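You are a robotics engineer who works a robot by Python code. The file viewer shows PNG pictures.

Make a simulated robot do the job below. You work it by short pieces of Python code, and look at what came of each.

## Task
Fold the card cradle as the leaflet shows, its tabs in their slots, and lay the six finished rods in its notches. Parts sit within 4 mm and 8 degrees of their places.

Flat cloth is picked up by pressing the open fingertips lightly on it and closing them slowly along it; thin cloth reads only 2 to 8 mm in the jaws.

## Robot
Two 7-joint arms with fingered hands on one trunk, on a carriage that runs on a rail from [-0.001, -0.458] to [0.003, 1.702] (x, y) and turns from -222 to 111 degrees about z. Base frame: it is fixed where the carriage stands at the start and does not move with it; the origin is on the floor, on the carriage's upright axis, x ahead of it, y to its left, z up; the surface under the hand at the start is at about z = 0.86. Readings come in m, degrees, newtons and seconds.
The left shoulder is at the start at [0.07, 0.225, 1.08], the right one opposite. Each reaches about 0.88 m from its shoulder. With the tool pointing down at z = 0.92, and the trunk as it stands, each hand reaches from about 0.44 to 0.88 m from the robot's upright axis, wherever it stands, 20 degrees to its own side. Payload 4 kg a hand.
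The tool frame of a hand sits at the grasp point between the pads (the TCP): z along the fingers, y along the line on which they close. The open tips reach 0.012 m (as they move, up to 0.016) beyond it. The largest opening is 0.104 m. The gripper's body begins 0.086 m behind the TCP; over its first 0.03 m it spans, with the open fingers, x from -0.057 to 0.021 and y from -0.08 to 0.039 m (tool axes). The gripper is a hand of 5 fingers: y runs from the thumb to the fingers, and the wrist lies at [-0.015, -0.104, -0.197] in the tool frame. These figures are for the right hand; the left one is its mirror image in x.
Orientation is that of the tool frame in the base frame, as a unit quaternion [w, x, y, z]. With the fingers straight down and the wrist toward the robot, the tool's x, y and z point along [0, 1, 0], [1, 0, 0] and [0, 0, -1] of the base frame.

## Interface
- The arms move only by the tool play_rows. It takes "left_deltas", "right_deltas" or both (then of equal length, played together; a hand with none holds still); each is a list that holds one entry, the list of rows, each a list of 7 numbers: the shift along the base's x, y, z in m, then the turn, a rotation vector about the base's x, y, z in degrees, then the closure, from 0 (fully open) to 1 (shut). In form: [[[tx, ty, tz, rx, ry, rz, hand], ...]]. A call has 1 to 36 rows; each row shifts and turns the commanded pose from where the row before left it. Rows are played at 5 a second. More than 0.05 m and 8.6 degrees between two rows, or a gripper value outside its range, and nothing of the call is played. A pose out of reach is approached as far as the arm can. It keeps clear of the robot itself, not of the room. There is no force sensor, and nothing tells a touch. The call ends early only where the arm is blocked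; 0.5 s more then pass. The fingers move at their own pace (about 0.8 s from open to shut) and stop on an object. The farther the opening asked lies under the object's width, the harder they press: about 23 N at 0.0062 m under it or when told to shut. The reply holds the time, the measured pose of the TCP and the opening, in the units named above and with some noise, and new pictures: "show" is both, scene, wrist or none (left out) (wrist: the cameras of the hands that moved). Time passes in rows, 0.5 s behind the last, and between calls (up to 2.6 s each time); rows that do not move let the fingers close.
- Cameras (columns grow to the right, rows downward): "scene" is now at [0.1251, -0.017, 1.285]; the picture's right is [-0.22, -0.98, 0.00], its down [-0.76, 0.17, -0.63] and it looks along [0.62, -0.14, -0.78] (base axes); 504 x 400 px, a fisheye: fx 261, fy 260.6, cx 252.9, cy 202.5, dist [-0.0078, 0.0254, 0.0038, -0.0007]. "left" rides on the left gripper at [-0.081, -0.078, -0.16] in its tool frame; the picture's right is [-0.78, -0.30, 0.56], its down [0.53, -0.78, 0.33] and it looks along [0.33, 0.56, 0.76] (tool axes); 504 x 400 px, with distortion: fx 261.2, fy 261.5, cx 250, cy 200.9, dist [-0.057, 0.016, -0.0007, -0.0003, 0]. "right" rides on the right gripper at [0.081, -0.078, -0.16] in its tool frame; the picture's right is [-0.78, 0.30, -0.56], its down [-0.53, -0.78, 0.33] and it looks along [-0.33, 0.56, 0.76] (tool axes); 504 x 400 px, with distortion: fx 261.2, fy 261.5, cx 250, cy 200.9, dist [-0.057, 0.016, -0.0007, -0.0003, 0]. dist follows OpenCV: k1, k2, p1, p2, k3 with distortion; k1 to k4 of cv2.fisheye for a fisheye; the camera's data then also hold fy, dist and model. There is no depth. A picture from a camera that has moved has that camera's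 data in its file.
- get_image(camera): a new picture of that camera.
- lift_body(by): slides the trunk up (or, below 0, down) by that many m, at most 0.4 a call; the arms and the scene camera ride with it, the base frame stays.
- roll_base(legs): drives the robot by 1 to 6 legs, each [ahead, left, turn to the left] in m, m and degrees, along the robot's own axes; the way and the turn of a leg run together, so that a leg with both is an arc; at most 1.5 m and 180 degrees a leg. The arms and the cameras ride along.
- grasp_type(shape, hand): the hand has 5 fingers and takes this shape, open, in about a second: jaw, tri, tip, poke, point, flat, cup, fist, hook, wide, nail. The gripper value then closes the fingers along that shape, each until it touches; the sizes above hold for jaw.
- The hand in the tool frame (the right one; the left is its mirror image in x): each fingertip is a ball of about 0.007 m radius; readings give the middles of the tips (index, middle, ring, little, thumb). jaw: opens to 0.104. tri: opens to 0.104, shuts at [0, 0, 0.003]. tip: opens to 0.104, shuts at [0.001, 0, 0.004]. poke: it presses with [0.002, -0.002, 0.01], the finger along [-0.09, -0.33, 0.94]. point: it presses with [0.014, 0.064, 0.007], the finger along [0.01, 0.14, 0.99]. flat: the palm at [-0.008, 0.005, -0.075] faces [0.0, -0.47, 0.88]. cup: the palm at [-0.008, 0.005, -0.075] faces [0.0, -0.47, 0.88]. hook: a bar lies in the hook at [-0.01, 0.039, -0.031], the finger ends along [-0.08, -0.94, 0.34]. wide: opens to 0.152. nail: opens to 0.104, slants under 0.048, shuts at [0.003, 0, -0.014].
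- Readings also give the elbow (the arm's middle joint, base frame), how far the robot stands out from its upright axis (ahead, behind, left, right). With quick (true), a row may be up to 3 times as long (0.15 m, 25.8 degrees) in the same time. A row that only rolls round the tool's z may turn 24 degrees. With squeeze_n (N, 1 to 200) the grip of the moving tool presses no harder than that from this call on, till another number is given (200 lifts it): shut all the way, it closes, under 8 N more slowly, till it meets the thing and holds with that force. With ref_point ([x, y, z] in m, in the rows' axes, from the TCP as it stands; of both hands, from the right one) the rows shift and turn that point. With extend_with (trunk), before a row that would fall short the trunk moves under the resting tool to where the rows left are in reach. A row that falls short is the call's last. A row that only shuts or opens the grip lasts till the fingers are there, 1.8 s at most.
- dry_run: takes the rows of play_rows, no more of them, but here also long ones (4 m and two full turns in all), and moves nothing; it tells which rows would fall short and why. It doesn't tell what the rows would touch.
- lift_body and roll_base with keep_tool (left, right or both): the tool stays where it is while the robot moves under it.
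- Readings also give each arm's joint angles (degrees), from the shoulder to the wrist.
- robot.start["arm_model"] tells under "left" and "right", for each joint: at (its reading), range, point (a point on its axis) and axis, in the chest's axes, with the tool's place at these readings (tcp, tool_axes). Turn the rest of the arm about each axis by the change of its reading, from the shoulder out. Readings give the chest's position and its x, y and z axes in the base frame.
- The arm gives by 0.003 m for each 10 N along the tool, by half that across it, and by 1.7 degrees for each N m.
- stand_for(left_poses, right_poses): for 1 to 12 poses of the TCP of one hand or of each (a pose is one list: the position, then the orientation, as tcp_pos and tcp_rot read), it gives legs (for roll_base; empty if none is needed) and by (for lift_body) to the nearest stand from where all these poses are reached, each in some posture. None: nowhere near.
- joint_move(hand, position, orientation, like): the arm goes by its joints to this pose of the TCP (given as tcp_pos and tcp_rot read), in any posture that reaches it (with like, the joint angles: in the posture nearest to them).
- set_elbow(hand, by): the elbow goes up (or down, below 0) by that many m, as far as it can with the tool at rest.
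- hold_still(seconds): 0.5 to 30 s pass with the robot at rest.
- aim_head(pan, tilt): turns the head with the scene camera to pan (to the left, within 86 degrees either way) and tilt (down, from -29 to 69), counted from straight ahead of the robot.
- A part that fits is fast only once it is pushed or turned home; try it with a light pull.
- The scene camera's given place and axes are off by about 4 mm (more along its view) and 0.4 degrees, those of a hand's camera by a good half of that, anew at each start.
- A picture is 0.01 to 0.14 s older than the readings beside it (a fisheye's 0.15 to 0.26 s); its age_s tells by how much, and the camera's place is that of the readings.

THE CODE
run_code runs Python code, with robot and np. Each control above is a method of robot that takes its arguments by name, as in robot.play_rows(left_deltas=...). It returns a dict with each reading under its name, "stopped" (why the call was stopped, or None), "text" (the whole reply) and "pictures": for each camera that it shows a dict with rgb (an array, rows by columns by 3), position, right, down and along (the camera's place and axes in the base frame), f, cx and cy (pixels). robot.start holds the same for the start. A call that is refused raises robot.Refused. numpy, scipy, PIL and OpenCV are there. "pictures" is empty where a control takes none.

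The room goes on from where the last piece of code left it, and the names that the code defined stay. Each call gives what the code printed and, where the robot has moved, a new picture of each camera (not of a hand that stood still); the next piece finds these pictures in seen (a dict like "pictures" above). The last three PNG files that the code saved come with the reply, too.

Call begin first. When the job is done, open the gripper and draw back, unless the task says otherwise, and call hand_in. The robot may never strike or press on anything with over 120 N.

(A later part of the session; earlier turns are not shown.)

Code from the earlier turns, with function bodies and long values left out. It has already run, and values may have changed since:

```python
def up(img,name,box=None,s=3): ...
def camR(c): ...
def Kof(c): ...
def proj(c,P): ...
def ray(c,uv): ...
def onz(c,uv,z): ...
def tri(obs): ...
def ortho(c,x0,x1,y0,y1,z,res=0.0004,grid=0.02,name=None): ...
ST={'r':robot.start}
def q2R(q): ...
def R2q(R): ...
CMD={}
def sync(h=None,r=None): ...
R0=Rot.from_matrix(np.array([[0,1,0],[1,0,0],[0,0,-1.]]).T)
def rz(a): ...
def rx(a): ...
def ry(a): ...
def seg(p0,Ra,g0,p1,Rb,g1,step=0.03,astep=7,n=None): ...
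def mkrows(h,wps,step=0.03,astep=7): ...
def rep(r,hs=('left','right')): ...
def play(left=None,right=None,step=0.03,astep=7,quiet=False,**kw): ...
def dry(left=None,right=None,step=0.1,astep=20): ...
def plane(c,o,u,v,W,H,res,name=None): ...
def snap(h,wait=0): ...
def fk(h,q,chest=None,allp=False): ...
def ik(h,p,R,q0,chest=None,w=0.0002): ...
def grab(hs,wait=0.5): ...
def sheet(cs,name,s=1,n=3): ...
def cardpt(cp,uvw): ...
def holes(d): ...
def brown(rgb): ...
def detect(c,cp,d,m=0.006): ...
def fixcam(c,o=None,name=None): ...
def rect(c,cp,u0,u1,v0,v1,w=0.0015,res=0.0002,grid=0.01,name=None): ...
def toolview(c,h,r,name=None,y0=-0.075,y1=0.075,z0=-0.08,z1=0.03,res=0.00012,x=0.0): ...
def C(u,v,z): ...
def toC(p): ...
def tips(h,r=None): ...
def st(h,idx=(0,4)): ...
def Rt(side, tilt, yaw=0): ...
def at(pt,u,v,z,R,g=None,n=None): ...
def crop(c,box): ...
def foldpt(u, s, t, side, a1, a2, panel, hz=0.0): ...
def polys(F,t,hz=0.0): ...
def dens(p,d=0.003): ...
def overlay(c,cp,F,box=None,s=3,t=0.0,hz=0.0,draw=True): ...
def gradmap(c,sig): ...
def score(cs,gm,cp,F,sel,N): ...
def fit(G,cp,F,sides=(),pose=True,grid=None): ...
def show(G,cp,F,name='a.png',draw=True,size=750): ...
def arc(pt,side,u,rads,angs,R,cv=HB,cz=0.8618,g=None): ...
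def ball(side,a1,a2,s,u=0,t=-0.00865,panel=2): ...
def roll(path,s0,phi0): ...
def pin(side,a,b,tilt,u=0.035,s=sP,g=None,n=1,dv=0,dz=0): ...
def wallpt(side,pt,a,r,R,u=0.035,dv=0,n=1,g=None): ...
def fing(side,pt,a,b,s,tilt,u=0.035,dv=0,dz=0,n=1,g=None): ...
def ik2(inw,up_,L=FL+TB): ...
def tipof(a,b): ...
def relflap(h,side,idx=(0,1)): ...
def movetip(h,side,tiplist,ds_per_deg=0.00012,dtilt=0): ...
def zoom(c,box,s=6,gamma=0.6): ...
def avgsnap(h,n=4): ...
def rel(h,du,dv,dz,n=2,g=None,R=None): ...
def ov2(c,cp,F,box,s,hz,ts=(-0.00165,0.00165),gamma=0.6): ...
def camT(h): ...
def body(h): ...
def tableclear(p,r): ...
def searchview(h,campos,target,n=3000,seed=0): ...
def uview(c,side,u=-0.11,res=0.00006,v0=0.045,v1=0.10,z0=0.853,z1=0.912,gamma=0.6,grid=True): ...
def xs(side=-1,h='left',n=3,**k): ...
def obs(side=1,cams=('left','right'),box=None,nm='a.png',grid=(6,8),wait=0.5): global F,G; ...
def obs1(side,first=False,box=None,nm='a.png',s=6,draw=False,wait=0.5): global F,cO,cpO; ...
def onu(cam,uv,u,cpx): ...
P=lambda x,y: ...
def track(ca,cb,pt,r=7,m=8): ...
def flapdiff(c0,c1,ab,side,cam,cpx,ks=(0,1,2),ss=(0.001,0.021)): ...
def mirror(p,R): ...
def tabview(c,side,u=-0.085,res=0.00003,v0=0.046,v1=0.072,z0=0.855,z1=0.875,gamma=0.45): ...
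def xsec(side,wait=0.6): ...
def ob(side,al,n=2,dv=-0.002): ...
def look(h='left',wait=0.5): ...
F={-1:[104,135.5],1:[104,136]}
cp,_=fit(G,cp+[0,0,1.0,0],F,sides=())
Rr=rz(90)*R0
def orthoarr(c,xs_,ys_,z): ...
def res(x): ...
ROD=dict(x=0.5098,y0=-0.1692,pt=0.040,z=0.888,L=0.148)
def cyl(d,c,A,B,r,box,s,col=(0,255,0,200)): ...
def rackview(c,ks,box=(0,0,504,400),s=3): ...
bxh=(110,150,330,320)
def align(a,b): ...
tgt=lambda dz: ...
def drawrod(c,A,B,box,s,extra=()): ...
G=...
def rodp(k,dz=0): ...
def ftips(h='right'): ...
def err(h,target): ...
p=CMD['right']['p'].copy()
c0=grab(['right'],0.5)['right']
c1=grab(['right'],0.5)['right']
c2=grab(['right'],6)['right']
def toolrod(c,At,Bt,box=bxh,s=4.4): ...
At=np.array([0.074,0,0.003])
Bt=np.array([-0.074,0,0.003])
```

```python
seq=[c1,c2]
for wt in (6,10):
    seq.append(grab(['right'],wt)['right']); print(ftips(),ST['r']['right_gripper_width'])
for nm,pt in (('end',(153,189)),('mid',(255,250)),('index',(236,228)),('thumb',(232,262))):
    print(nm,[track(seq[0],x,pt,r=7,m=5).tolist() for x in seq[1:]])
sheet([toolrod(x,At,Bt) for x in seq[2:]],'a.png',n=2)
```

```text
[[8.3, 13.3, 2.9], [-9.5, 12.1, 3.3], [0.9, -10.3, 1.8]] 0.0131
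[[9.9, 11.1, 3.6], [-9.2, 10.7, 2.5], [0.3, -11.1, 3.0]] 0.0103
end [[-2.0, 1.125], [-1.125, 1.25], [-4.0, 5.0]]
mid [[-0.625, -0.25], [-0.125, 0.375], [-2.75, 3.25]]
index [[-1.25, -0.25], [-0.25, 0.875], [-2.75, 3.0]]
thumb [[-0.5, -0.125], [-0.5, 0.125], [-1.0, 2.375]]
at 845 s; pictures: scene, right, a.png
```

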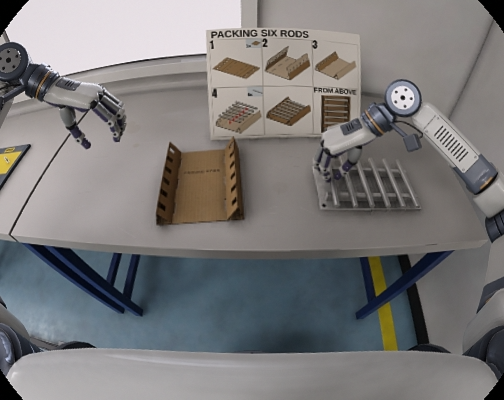

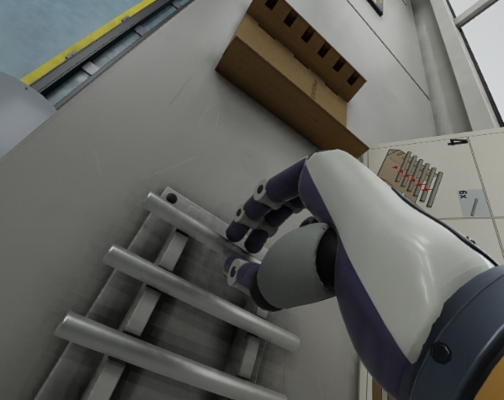

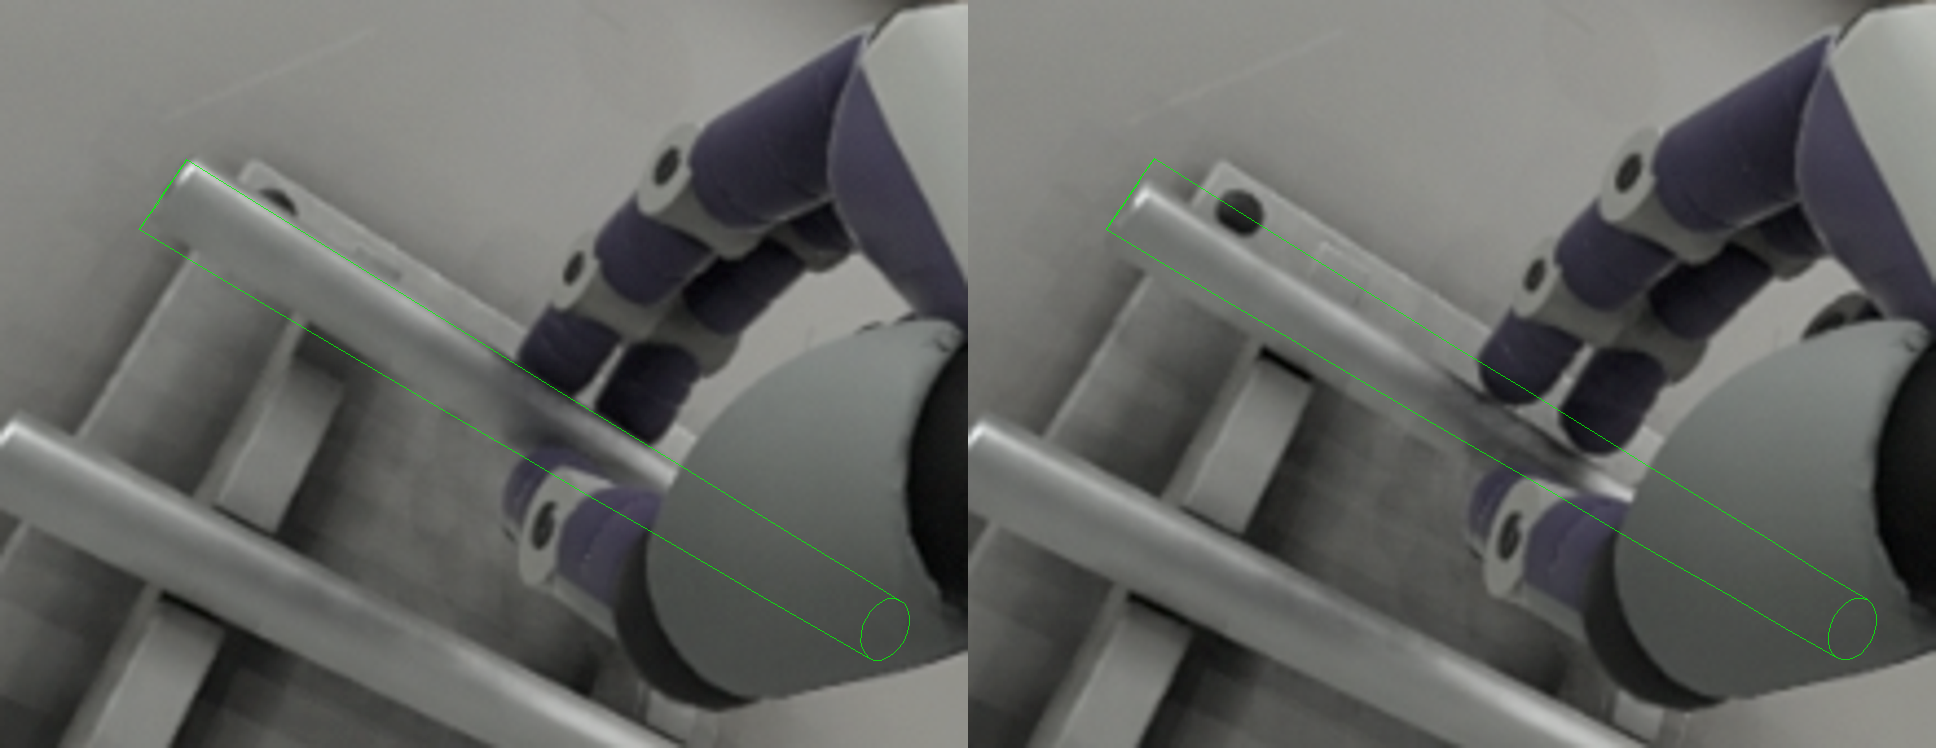

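```python
def rodp(k,dz=0): return np.array([ROD['x'],ROD['y0']-ROD['pt']*k,ROD['z']-0.0003+dz])
play(right=[(CMD['right']['p'],None,0.80,3)],quiet=True); c=grab(['right'],0.5)['right']
e=err('right',rodp(0,0.0113)); print(e*1000)
play(right=[(CMD['right']['p']-e+[0,0,-0.0113],None,0.80,4)],quiet=True); print(err('right',rodp(0))*1000)
c0=grab(['right'],0.5)['right']
sheet([rackview(c,range(2),bxh,4.4),rackview(c0,range(2),bxh,4.4)],'a.png',n=2)
```

```text
[ 0.5 -0.5  0.4]
[ 0.5  0.1 -1.9]
at 848 s; pictures: scene, right, a.png
```

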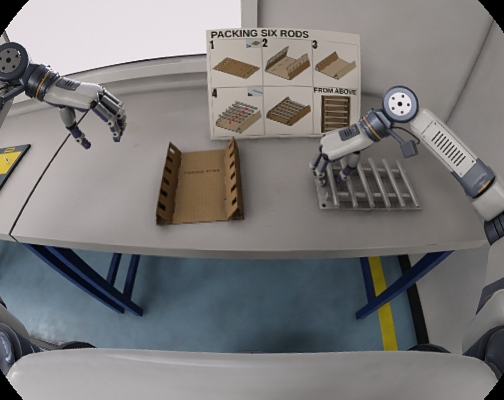

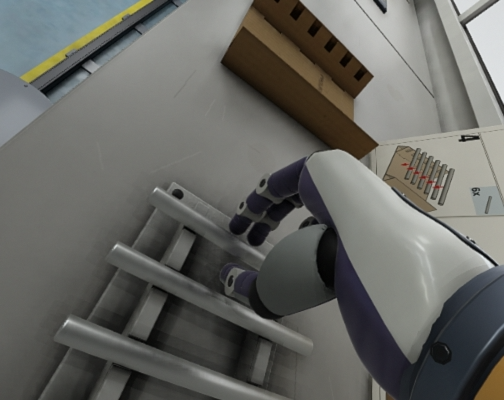

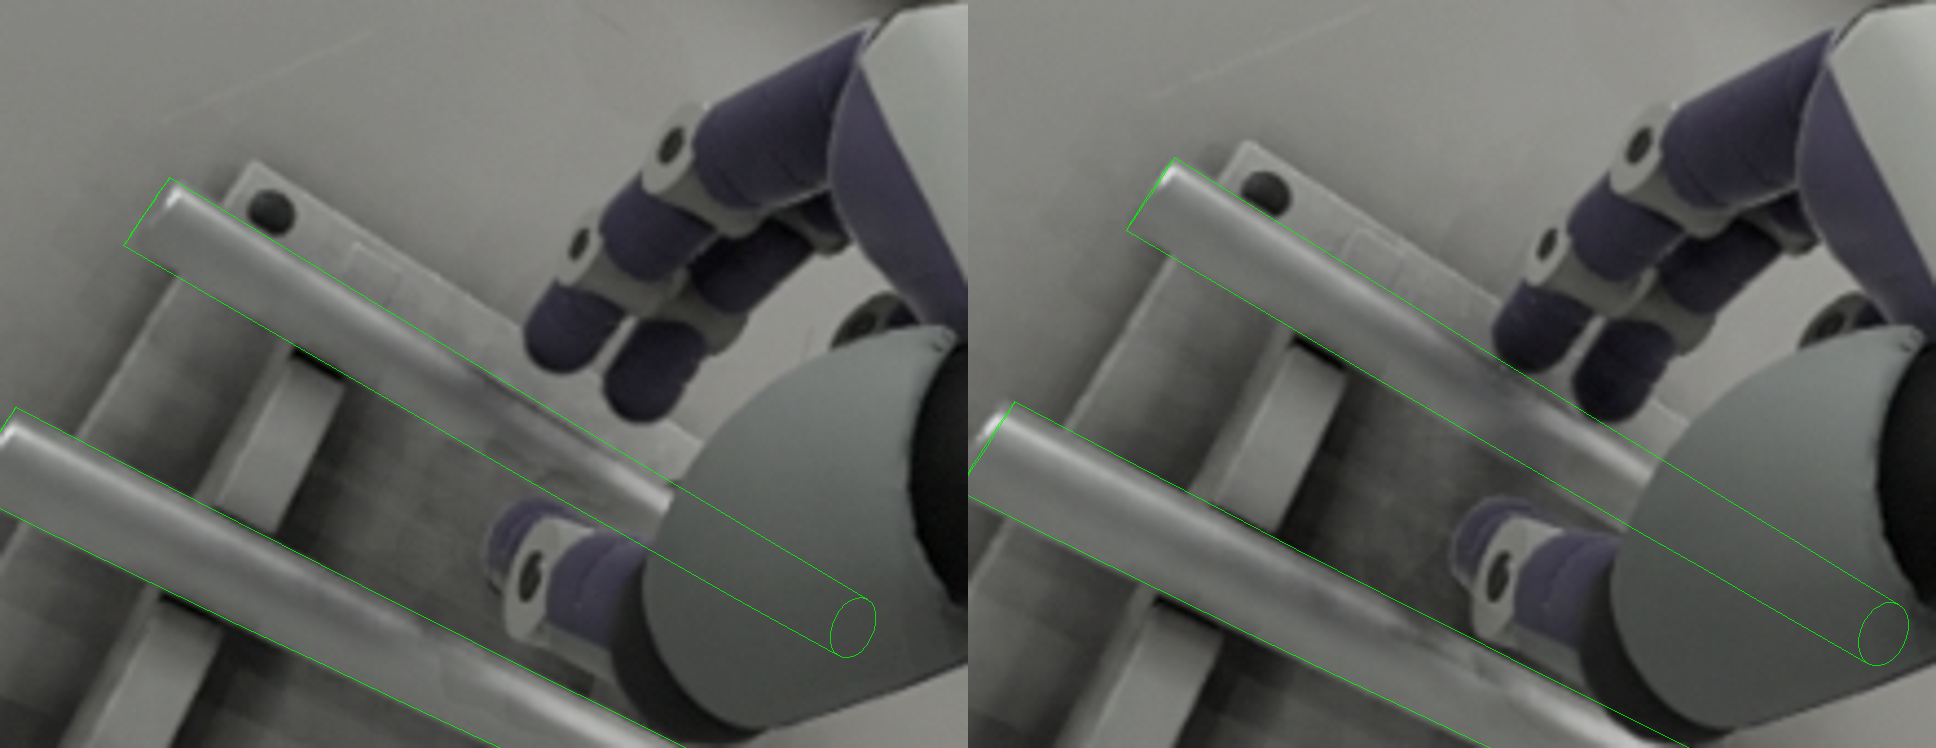

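```python
p=CMD['right']['p']+[0,0,0.0008]
play(right=[(p,None,0.85,2),(p,None,0.905,3),(p,None,0.905,2)],squeeze_n=8,quiet=True); print(err('right',rodp(0))*1000,ftips(),ST['r']['right_gripper_width'])
c0=grab(['right'],0.5)['right']
play(right=[(p+[0,0,0.008],None,None,3)],quiet=True)
seq=[c0]
for wt in (0.5,4,6,14):
    seq.append(grab(['right'],wt)['right']); print(ftips(),ST['r']['right_gripper_width'])
for nm,pt in (('end',(154,187)),('mid',(255,249)),('index',(236,226)),('thumb',(232,262))):
    print(nm,[track(seq[1],x,pt,r=7,m=5).tolist() for x in seq[2:]])
At=np.array([0.074,0,0.0]);Bt=np.array([-0.074,0,0.0])
sheet([toolrod(x,At,Bt) for x in (seq[0],seq[1],seq[3],seq[4])],'a.png',n=2)
```

```text
[-1.7  0.4 -1.4] [[7.8, 11.8, 2.7], [-9.1, 11.9, 3.0], [0.9, -10.0, 1.9]] 0.0144
[[7.8, 11.8, 2.7], [-9.3, 12.0, 2.9], [0.9, -10.0, 1.9]] 0.0121
[[7.8, 11.8, 2.7], [-9.3, 12.0, 2.9], [0.9, -10.0, 1.9]] 0.0121
[[8.6, 11.0, 3.5], [-9.3, 12.0, 2.9], [0.6, -8.8, 1.5]] 0.0121
[[8.6, 11.0, 3.5], [-8.1, 12.6, 4.2], [-0.5, -12.2, 3.4]] 0.0074
end [[0.0, 0.0], [0.5, -1.75], [-1.25, -1.75]]
mid [[0.0, 0.0], [0.0, -0.125], [-4.875, 5.0]]
index [[0.0, 0.0], [-0.625, -0.75], [-1.625, -0.125]]
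thumb [[0.0, 0.0], [-0.375, -0.5], [0.0, 1.125]]
at 877 s; pictures: scene, right, a.png
```

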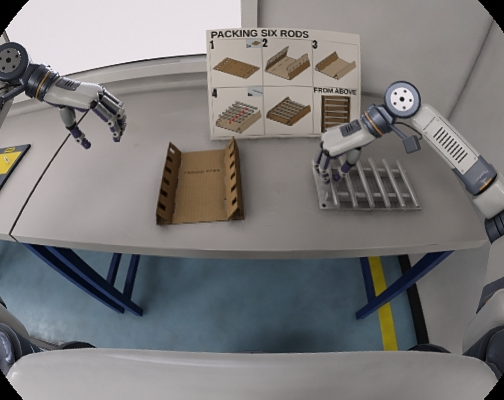

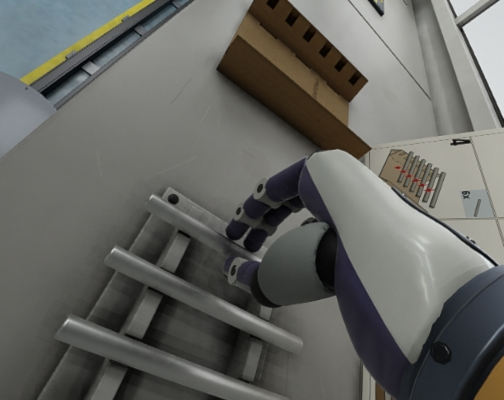

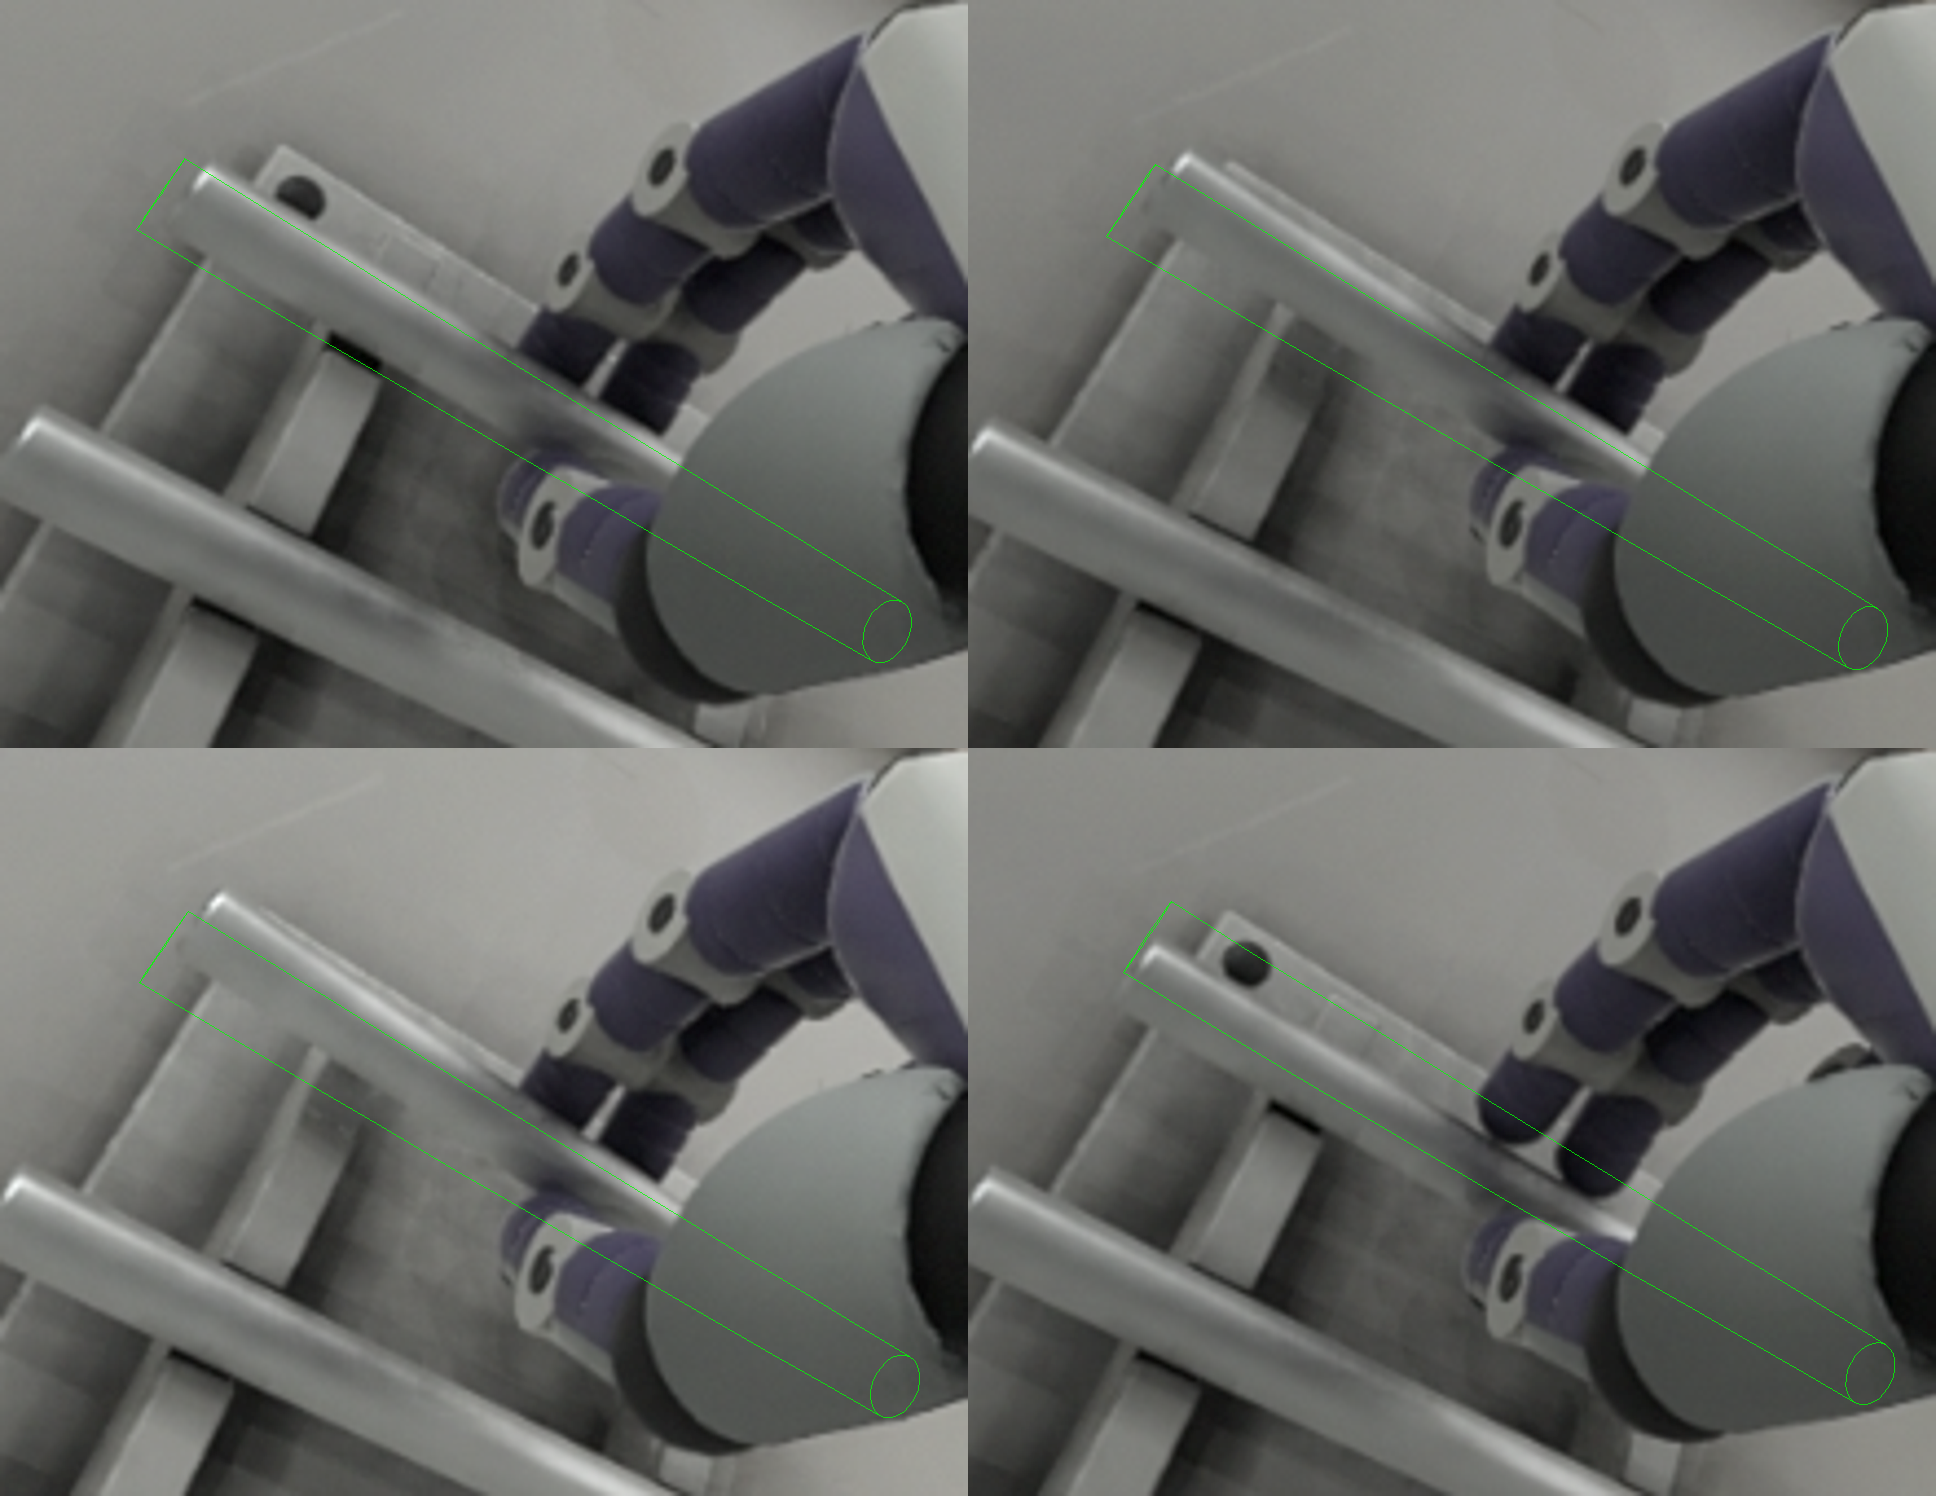

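```python
play(right=[(CMD['right']['p'],None,0.80,3)],quiet=True); c=grab(['right'],0.5)['right']
def rodend(c,z=0.888,y=None):
    return None
im=ortho(fixcam(c),0.42,0.52,-0.24,-0.14,0.888,res=0.00015,grid=0.01)
e=err('right',rodp(0,0.008)); print(e*1000, CMD['right']['p']-rodp(0))
im.save('a.png')
```

```text
[-0.8  0.9  1.2] [-0.0005  0.0025  0.0064]
at 879 s; pictures: scene, right, a.png
```

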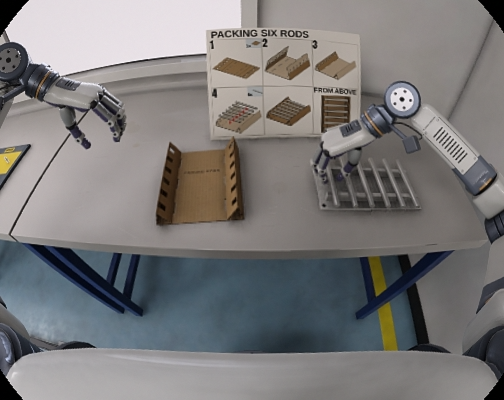

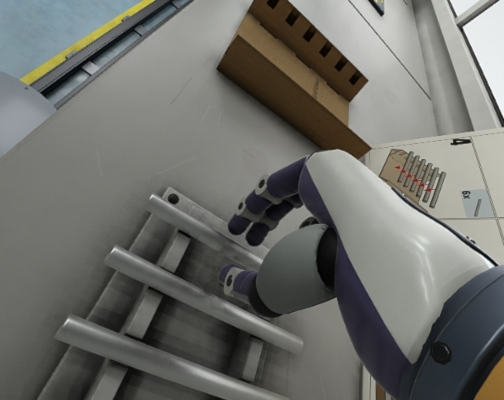

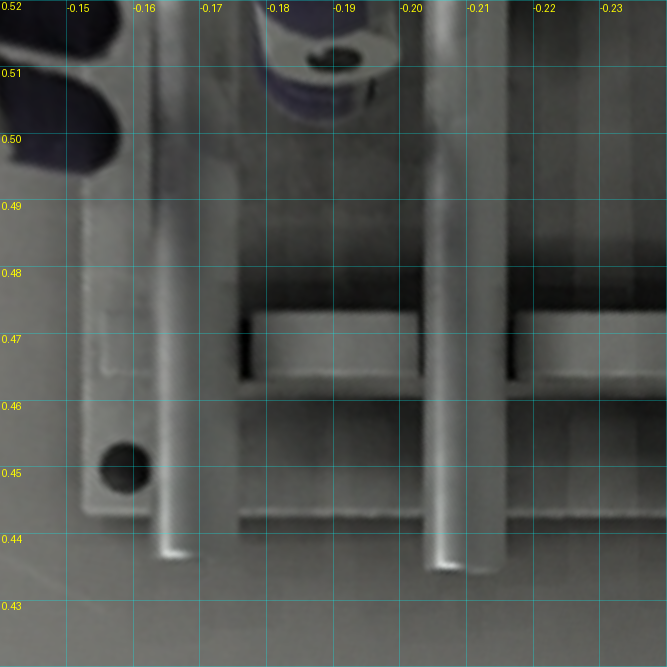

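```python
def goto(h,target,R=None,g=None,n=3,it=1):
    # move so that the measured TCP lands on target
    e=np.array(ST['r'][h+'_tcp_pos'])-CMD[h]['p']
    play(**{h:[(np.array(target)-e,R,g,n)]},quiet=True)
    return np.array(ST['r'][h+'_tcp_pos'])-target
T=np.array([0.5112,-0.1692,0.890])
print(goto('right',T,None,0.80)*1000)
p=CMD['right']['p'].copy()
play(right=[(p,None,1.0,1),(p,None,1.0,2)],squeeze_n=5,quiet=True); print(ST['r']['time_s'],err('right',T)*1000,ftips(),ST['r']['right_gripper_width'])
c0=grab(['right'],0.5)['right']
play(right=[(p+[0,0,0.004],None,None,2)],quiet=True)
seq=[c0]
for i in range(12):
    seq.append(grab(['right'],2)['right']); print(ST['r']['time_s'],ftips(),ST['r']['right_gripper_width'],[track(seq[1],seq[-1],pt,r=7,m=7).tolist() for pt in((155,188),(255,249),(236,226))])
At=np.array([0.074,0,0.0]);Bt=np.array([-0.074,0,0.0])
sheet([toolrod(x,At,Bt) for x in (seq[0],seq[1],seq[6],seq[-1])],'a.png',n=2)
```

```text
[-1.3  0.1 -2.2]
882.0 [-1.2  0.1 -2.6] [[9.5, 9.7, 4.7], [-8.6, 10.9, 3.5], [-0.1, -9.7, 2.9]] 0.0055
885.2 [[9.1, 8.9, 3.4], [-8.8, 10.3, 4.3], [-0.1, -9.7, 2.9]] 0.006 [[0.0, 0.0], [0.0, 0.0], [0.0, 0.0]]
887.2 [[9.1, 8.9, 3.4], [-8.8, 10.3, 4.3], [-0.1, -9.7, 2.9]] 0.006 [[0.5, -0.5], [0.125, 0.125], [0.0, 0.125]]
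889.2 [[9.1, 8.9, 3.4], [-8.8, 10.3, 4.3], [-0.1, -9.7, 2.9]] 0.006 [[0.5, -0.5], [0.125, 0.125], [0.125, 0.125]]
891.2 [[9.1, 8.9, 3.4], [-8.8, 10.3, 4.3], [-0.1, -9.7, 2.9]] 0.006 [[0.5, -0.5], [0.0, 0.0], [0.0, 0.125]]
893.2 [[9.1, 8.9, 3.4], [-8.8, 10.3, 4.3], [-0.1, -9.7, 2.9]] 0.006 [[0.5, -0.5], [0.0, 0.0], [0.0, 0.125]]
895.2 [[9.1, 8.9, 3.4], [-8.8, 10.3, 4.3], [-0.1, -9.7, 2.9]] 0.006 [[0.5, -0.5], [0.0, 0.0], [0.0, 0.125]]
897.2 [[9.1, 8.9, 3.4], [-8.8, 10.3, 4.3], [-0.1, -9.7, 2.9]] 0.006 [[0.5, -0.5], [0.0, 0.0], [0.0, 0.125]]
899.2 [[9.1, 8.9, 3.4], [-8.8, 10.3, 4.3], [-0.1, -9.7, 2.9]] 0.006 [[0.5, -0.5], [0.0, 0.0], [0.125, 0.125]]
901.2 [[9.1, 8.9, 3.4], [-8.8, 10.3, 4.3], [-0.1, -9.7, 2.9]] 0.006 [[0.5, -0.5], [0.0, 0.0], [0.125, 0.0]]
903.2 [[9.1, 8.9, 3.4], [-8.8, 10.3, 4.3], [-0.1, -9.7, 2.9]] 0.006 [[0.5, -0.5], [0.125, 0.125], [0.0, 0.125]]
905.2 [[9.1, 8.9, 3.4], [-8.8, 10.3, 4.3], [-0.1, -9.7, 2.9]] 0.006 [[0.5, -0.5], [0.0, 0.0], [0.125, 0.0]]
907.2 [[9.1, 8.9, 3.4], [-8.8, 10.3, 4.3], [-0.1, -9.7, 2.9]] 0.006 [[0.5, -0.5], [0.0, 0.0], [0.0, 0.125]]
at 907 s; pictures: scene, right, a.png
```

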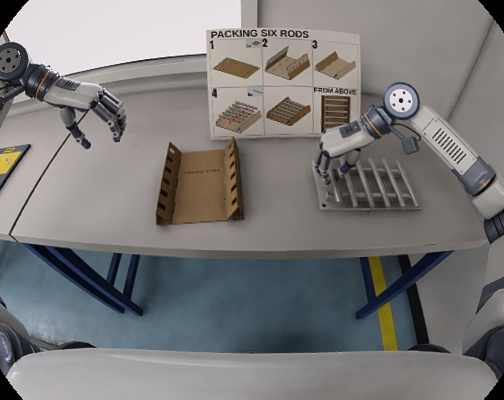

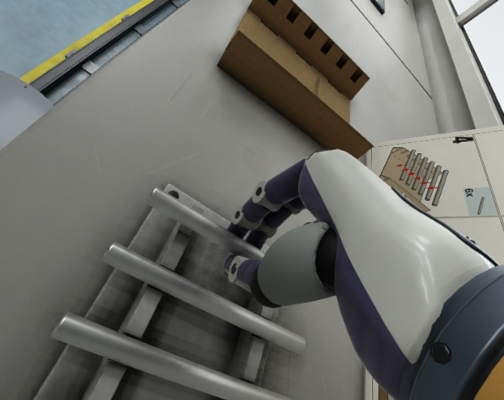

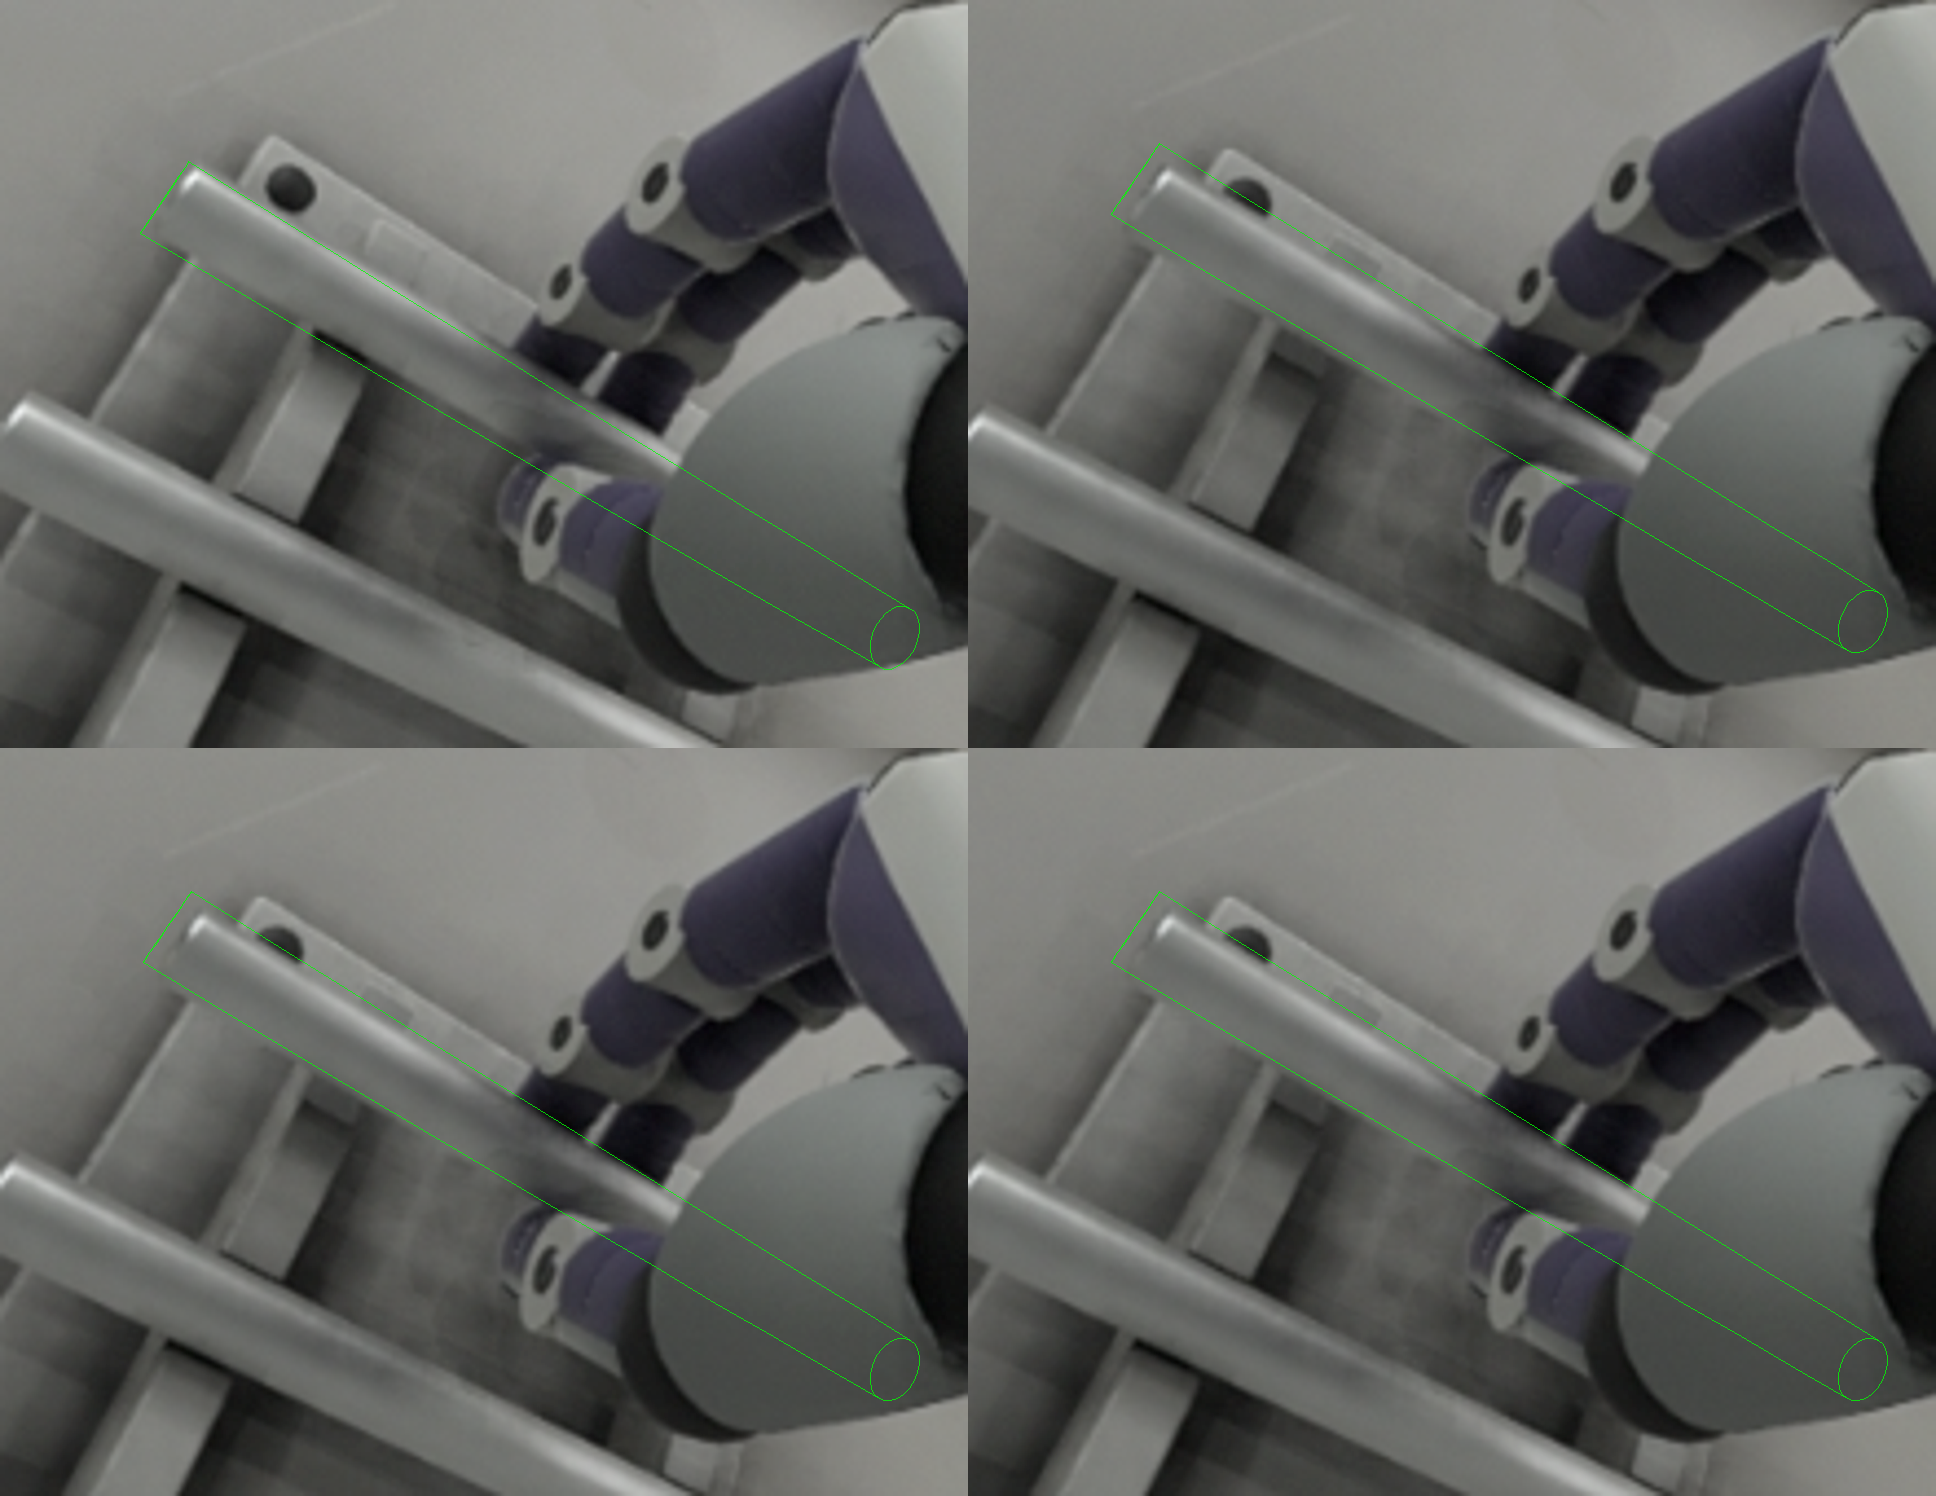

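```python
ref=seq[-1]
def chk(wt=0.5,ref_=None):
    c=grab(['right'],wt)['right']; print(ST['r']['time_s'],ftips(),ST['r']['right_gripper_width'],[track(ref_ or ref,c,pt,r=7,m=7).tolist() for pt in((157,189),(200,218),(255,249),(236,226))]); return c
play(right=[(p+[0,0,0.012],None,None,2)],quiet=True); c1=chk(); c1=chk(2)
play(right=[(p+[0,0,0.025],None,None,2)],quiet=True); c2=chk(); c2=chk(2)
sheet([toolrod(x,At,Bt) for x in (c1,c2)],'a.png',n=2)
```

```text
908.8 [[9.1, 8.9, 3.4], [-8.8, 10.3, 4.3], [-0.1, -9.7, 2.9]] 0.006 [[0.0, -0.125], [-0.25, -0.125], [0.0, 0.0], [0.0, 0.0]]
910.8 [[9.1, 8.9, 3.4], [-8.8, 10.3, 4.3], [-0.1, -9.7, 2.9]] 0.006 [[0.0, -0.125], [-0.125, -0.125], [0.0, 0.0], [0.0, 0.0]]
912.0 [[9.1, 8.9, 3.4], [-8.8, 10.3, 4.3], [-0.1, -9.7, 2.9]] 0.006 [[0.0, -0.125], [0.625, 0.25], [0.0, 0.0], [0.0, 0.0]]
914.0 [[9.1, 8.9, 3.4], [-8.8, 10.3, 4.3], [-0.1, -9.7, 2.9]] 0.006 [[0.125, -0.125], [0.625, 0.25], [0.0, 0.0], [-0.125, 0.0]]
at 914 s; pictures: scene, right, a.png
```

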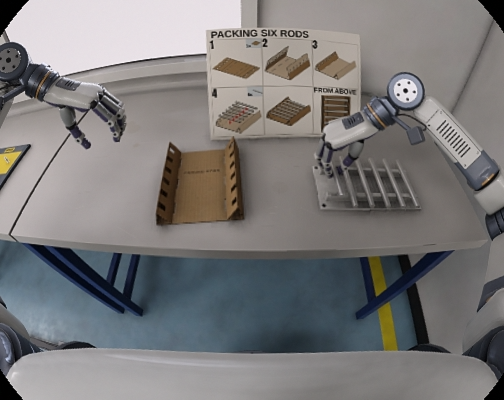

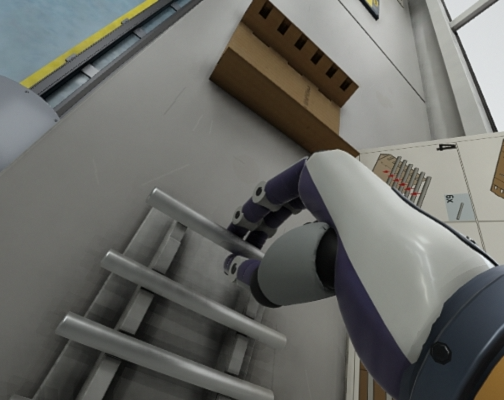

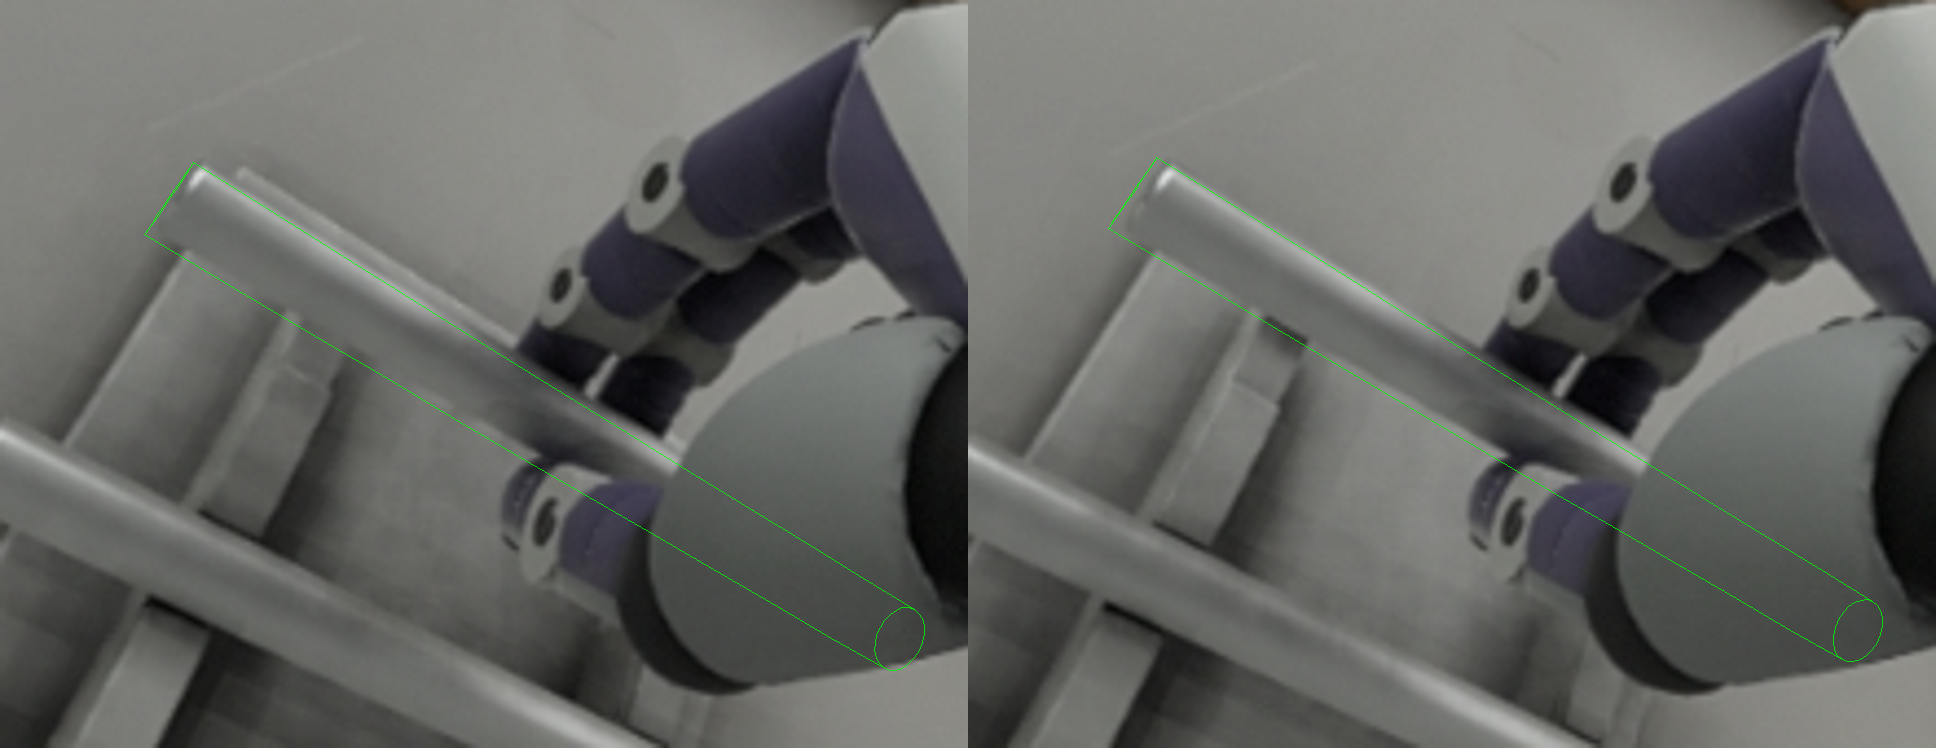

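```python
def un(k): return (k-2.5)*0.035
Rc=rz(cp[2])*R0
w=[(np.array([0.505,-0.165,0.95]),Rr,None,3),(np.array([0.47,-0.02,0.955]),rz(45)*R0,None,9),(C(un(0),0,0.95),Rc,None,9),(C(un(0),0,0.925),Rc,None,3)]
wl=[(C(un(0)+0.08,0.21,0.96),Rt(1,0),0.45,8)]
print(dry(right=w,left=wl)['text'][:300])
play(right=w,left=wl); c=chk(0.6)
G=grab(['scene','left','right'])
cp,_=fit(G,cp,F,sides=())
show(G,cp,F,'a.png')
```

```text
every row is in reach
left fingertips at the last pose, as now bent (base frame): [[0.491, 0.294, 0.957], [0.508, 0.296, 0.957], [0.525, 0.297, 0.961], [0.539, 0.297, 0.973], [0.49, 0.367, 0.958]]
right fingertips at the last pose, as now bent (base frame): [[0.441, 0.122, 0.923], [0.443, 0.104, 0.9
left p [0.495  0.3294 0.9616] err_mm [ 1.6 -0.3  1.6] rot [-0.1 -0.2  0. ] w 0.0571 J [69.6, 66.1, -50.1, 93.4, 114.6, -91.3, -55.3] elb [0.2144, 0.531, 1.0426]
right p [0.4323 0.1113 0.9263] err_mm [-1.1 -1.8  1.3] rot [ 0.2 -0.2  0.1] w 0.006 J [94.7, 4.1, -87.0, 111.8, 59.0, -98.5, 99.4] elb [0.4091, -0.2256, 1.1151]
919.8 [[8.5, 9.1, 3.2], [-9.8, 10.0, 3.0], [-0.1, -9.7, 2.9]] 0.006 [[5.5, -0.75], [7.0, 1.875], [2.75, 1.0], [0.25, 0.25]]
fit [0.5203 0.1224 5.9573 0.8618] {-1: [104.0, 135.5], 1: [104, 136]} 0.645
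at 920 s; pictures: scene, right, left, a.png
```

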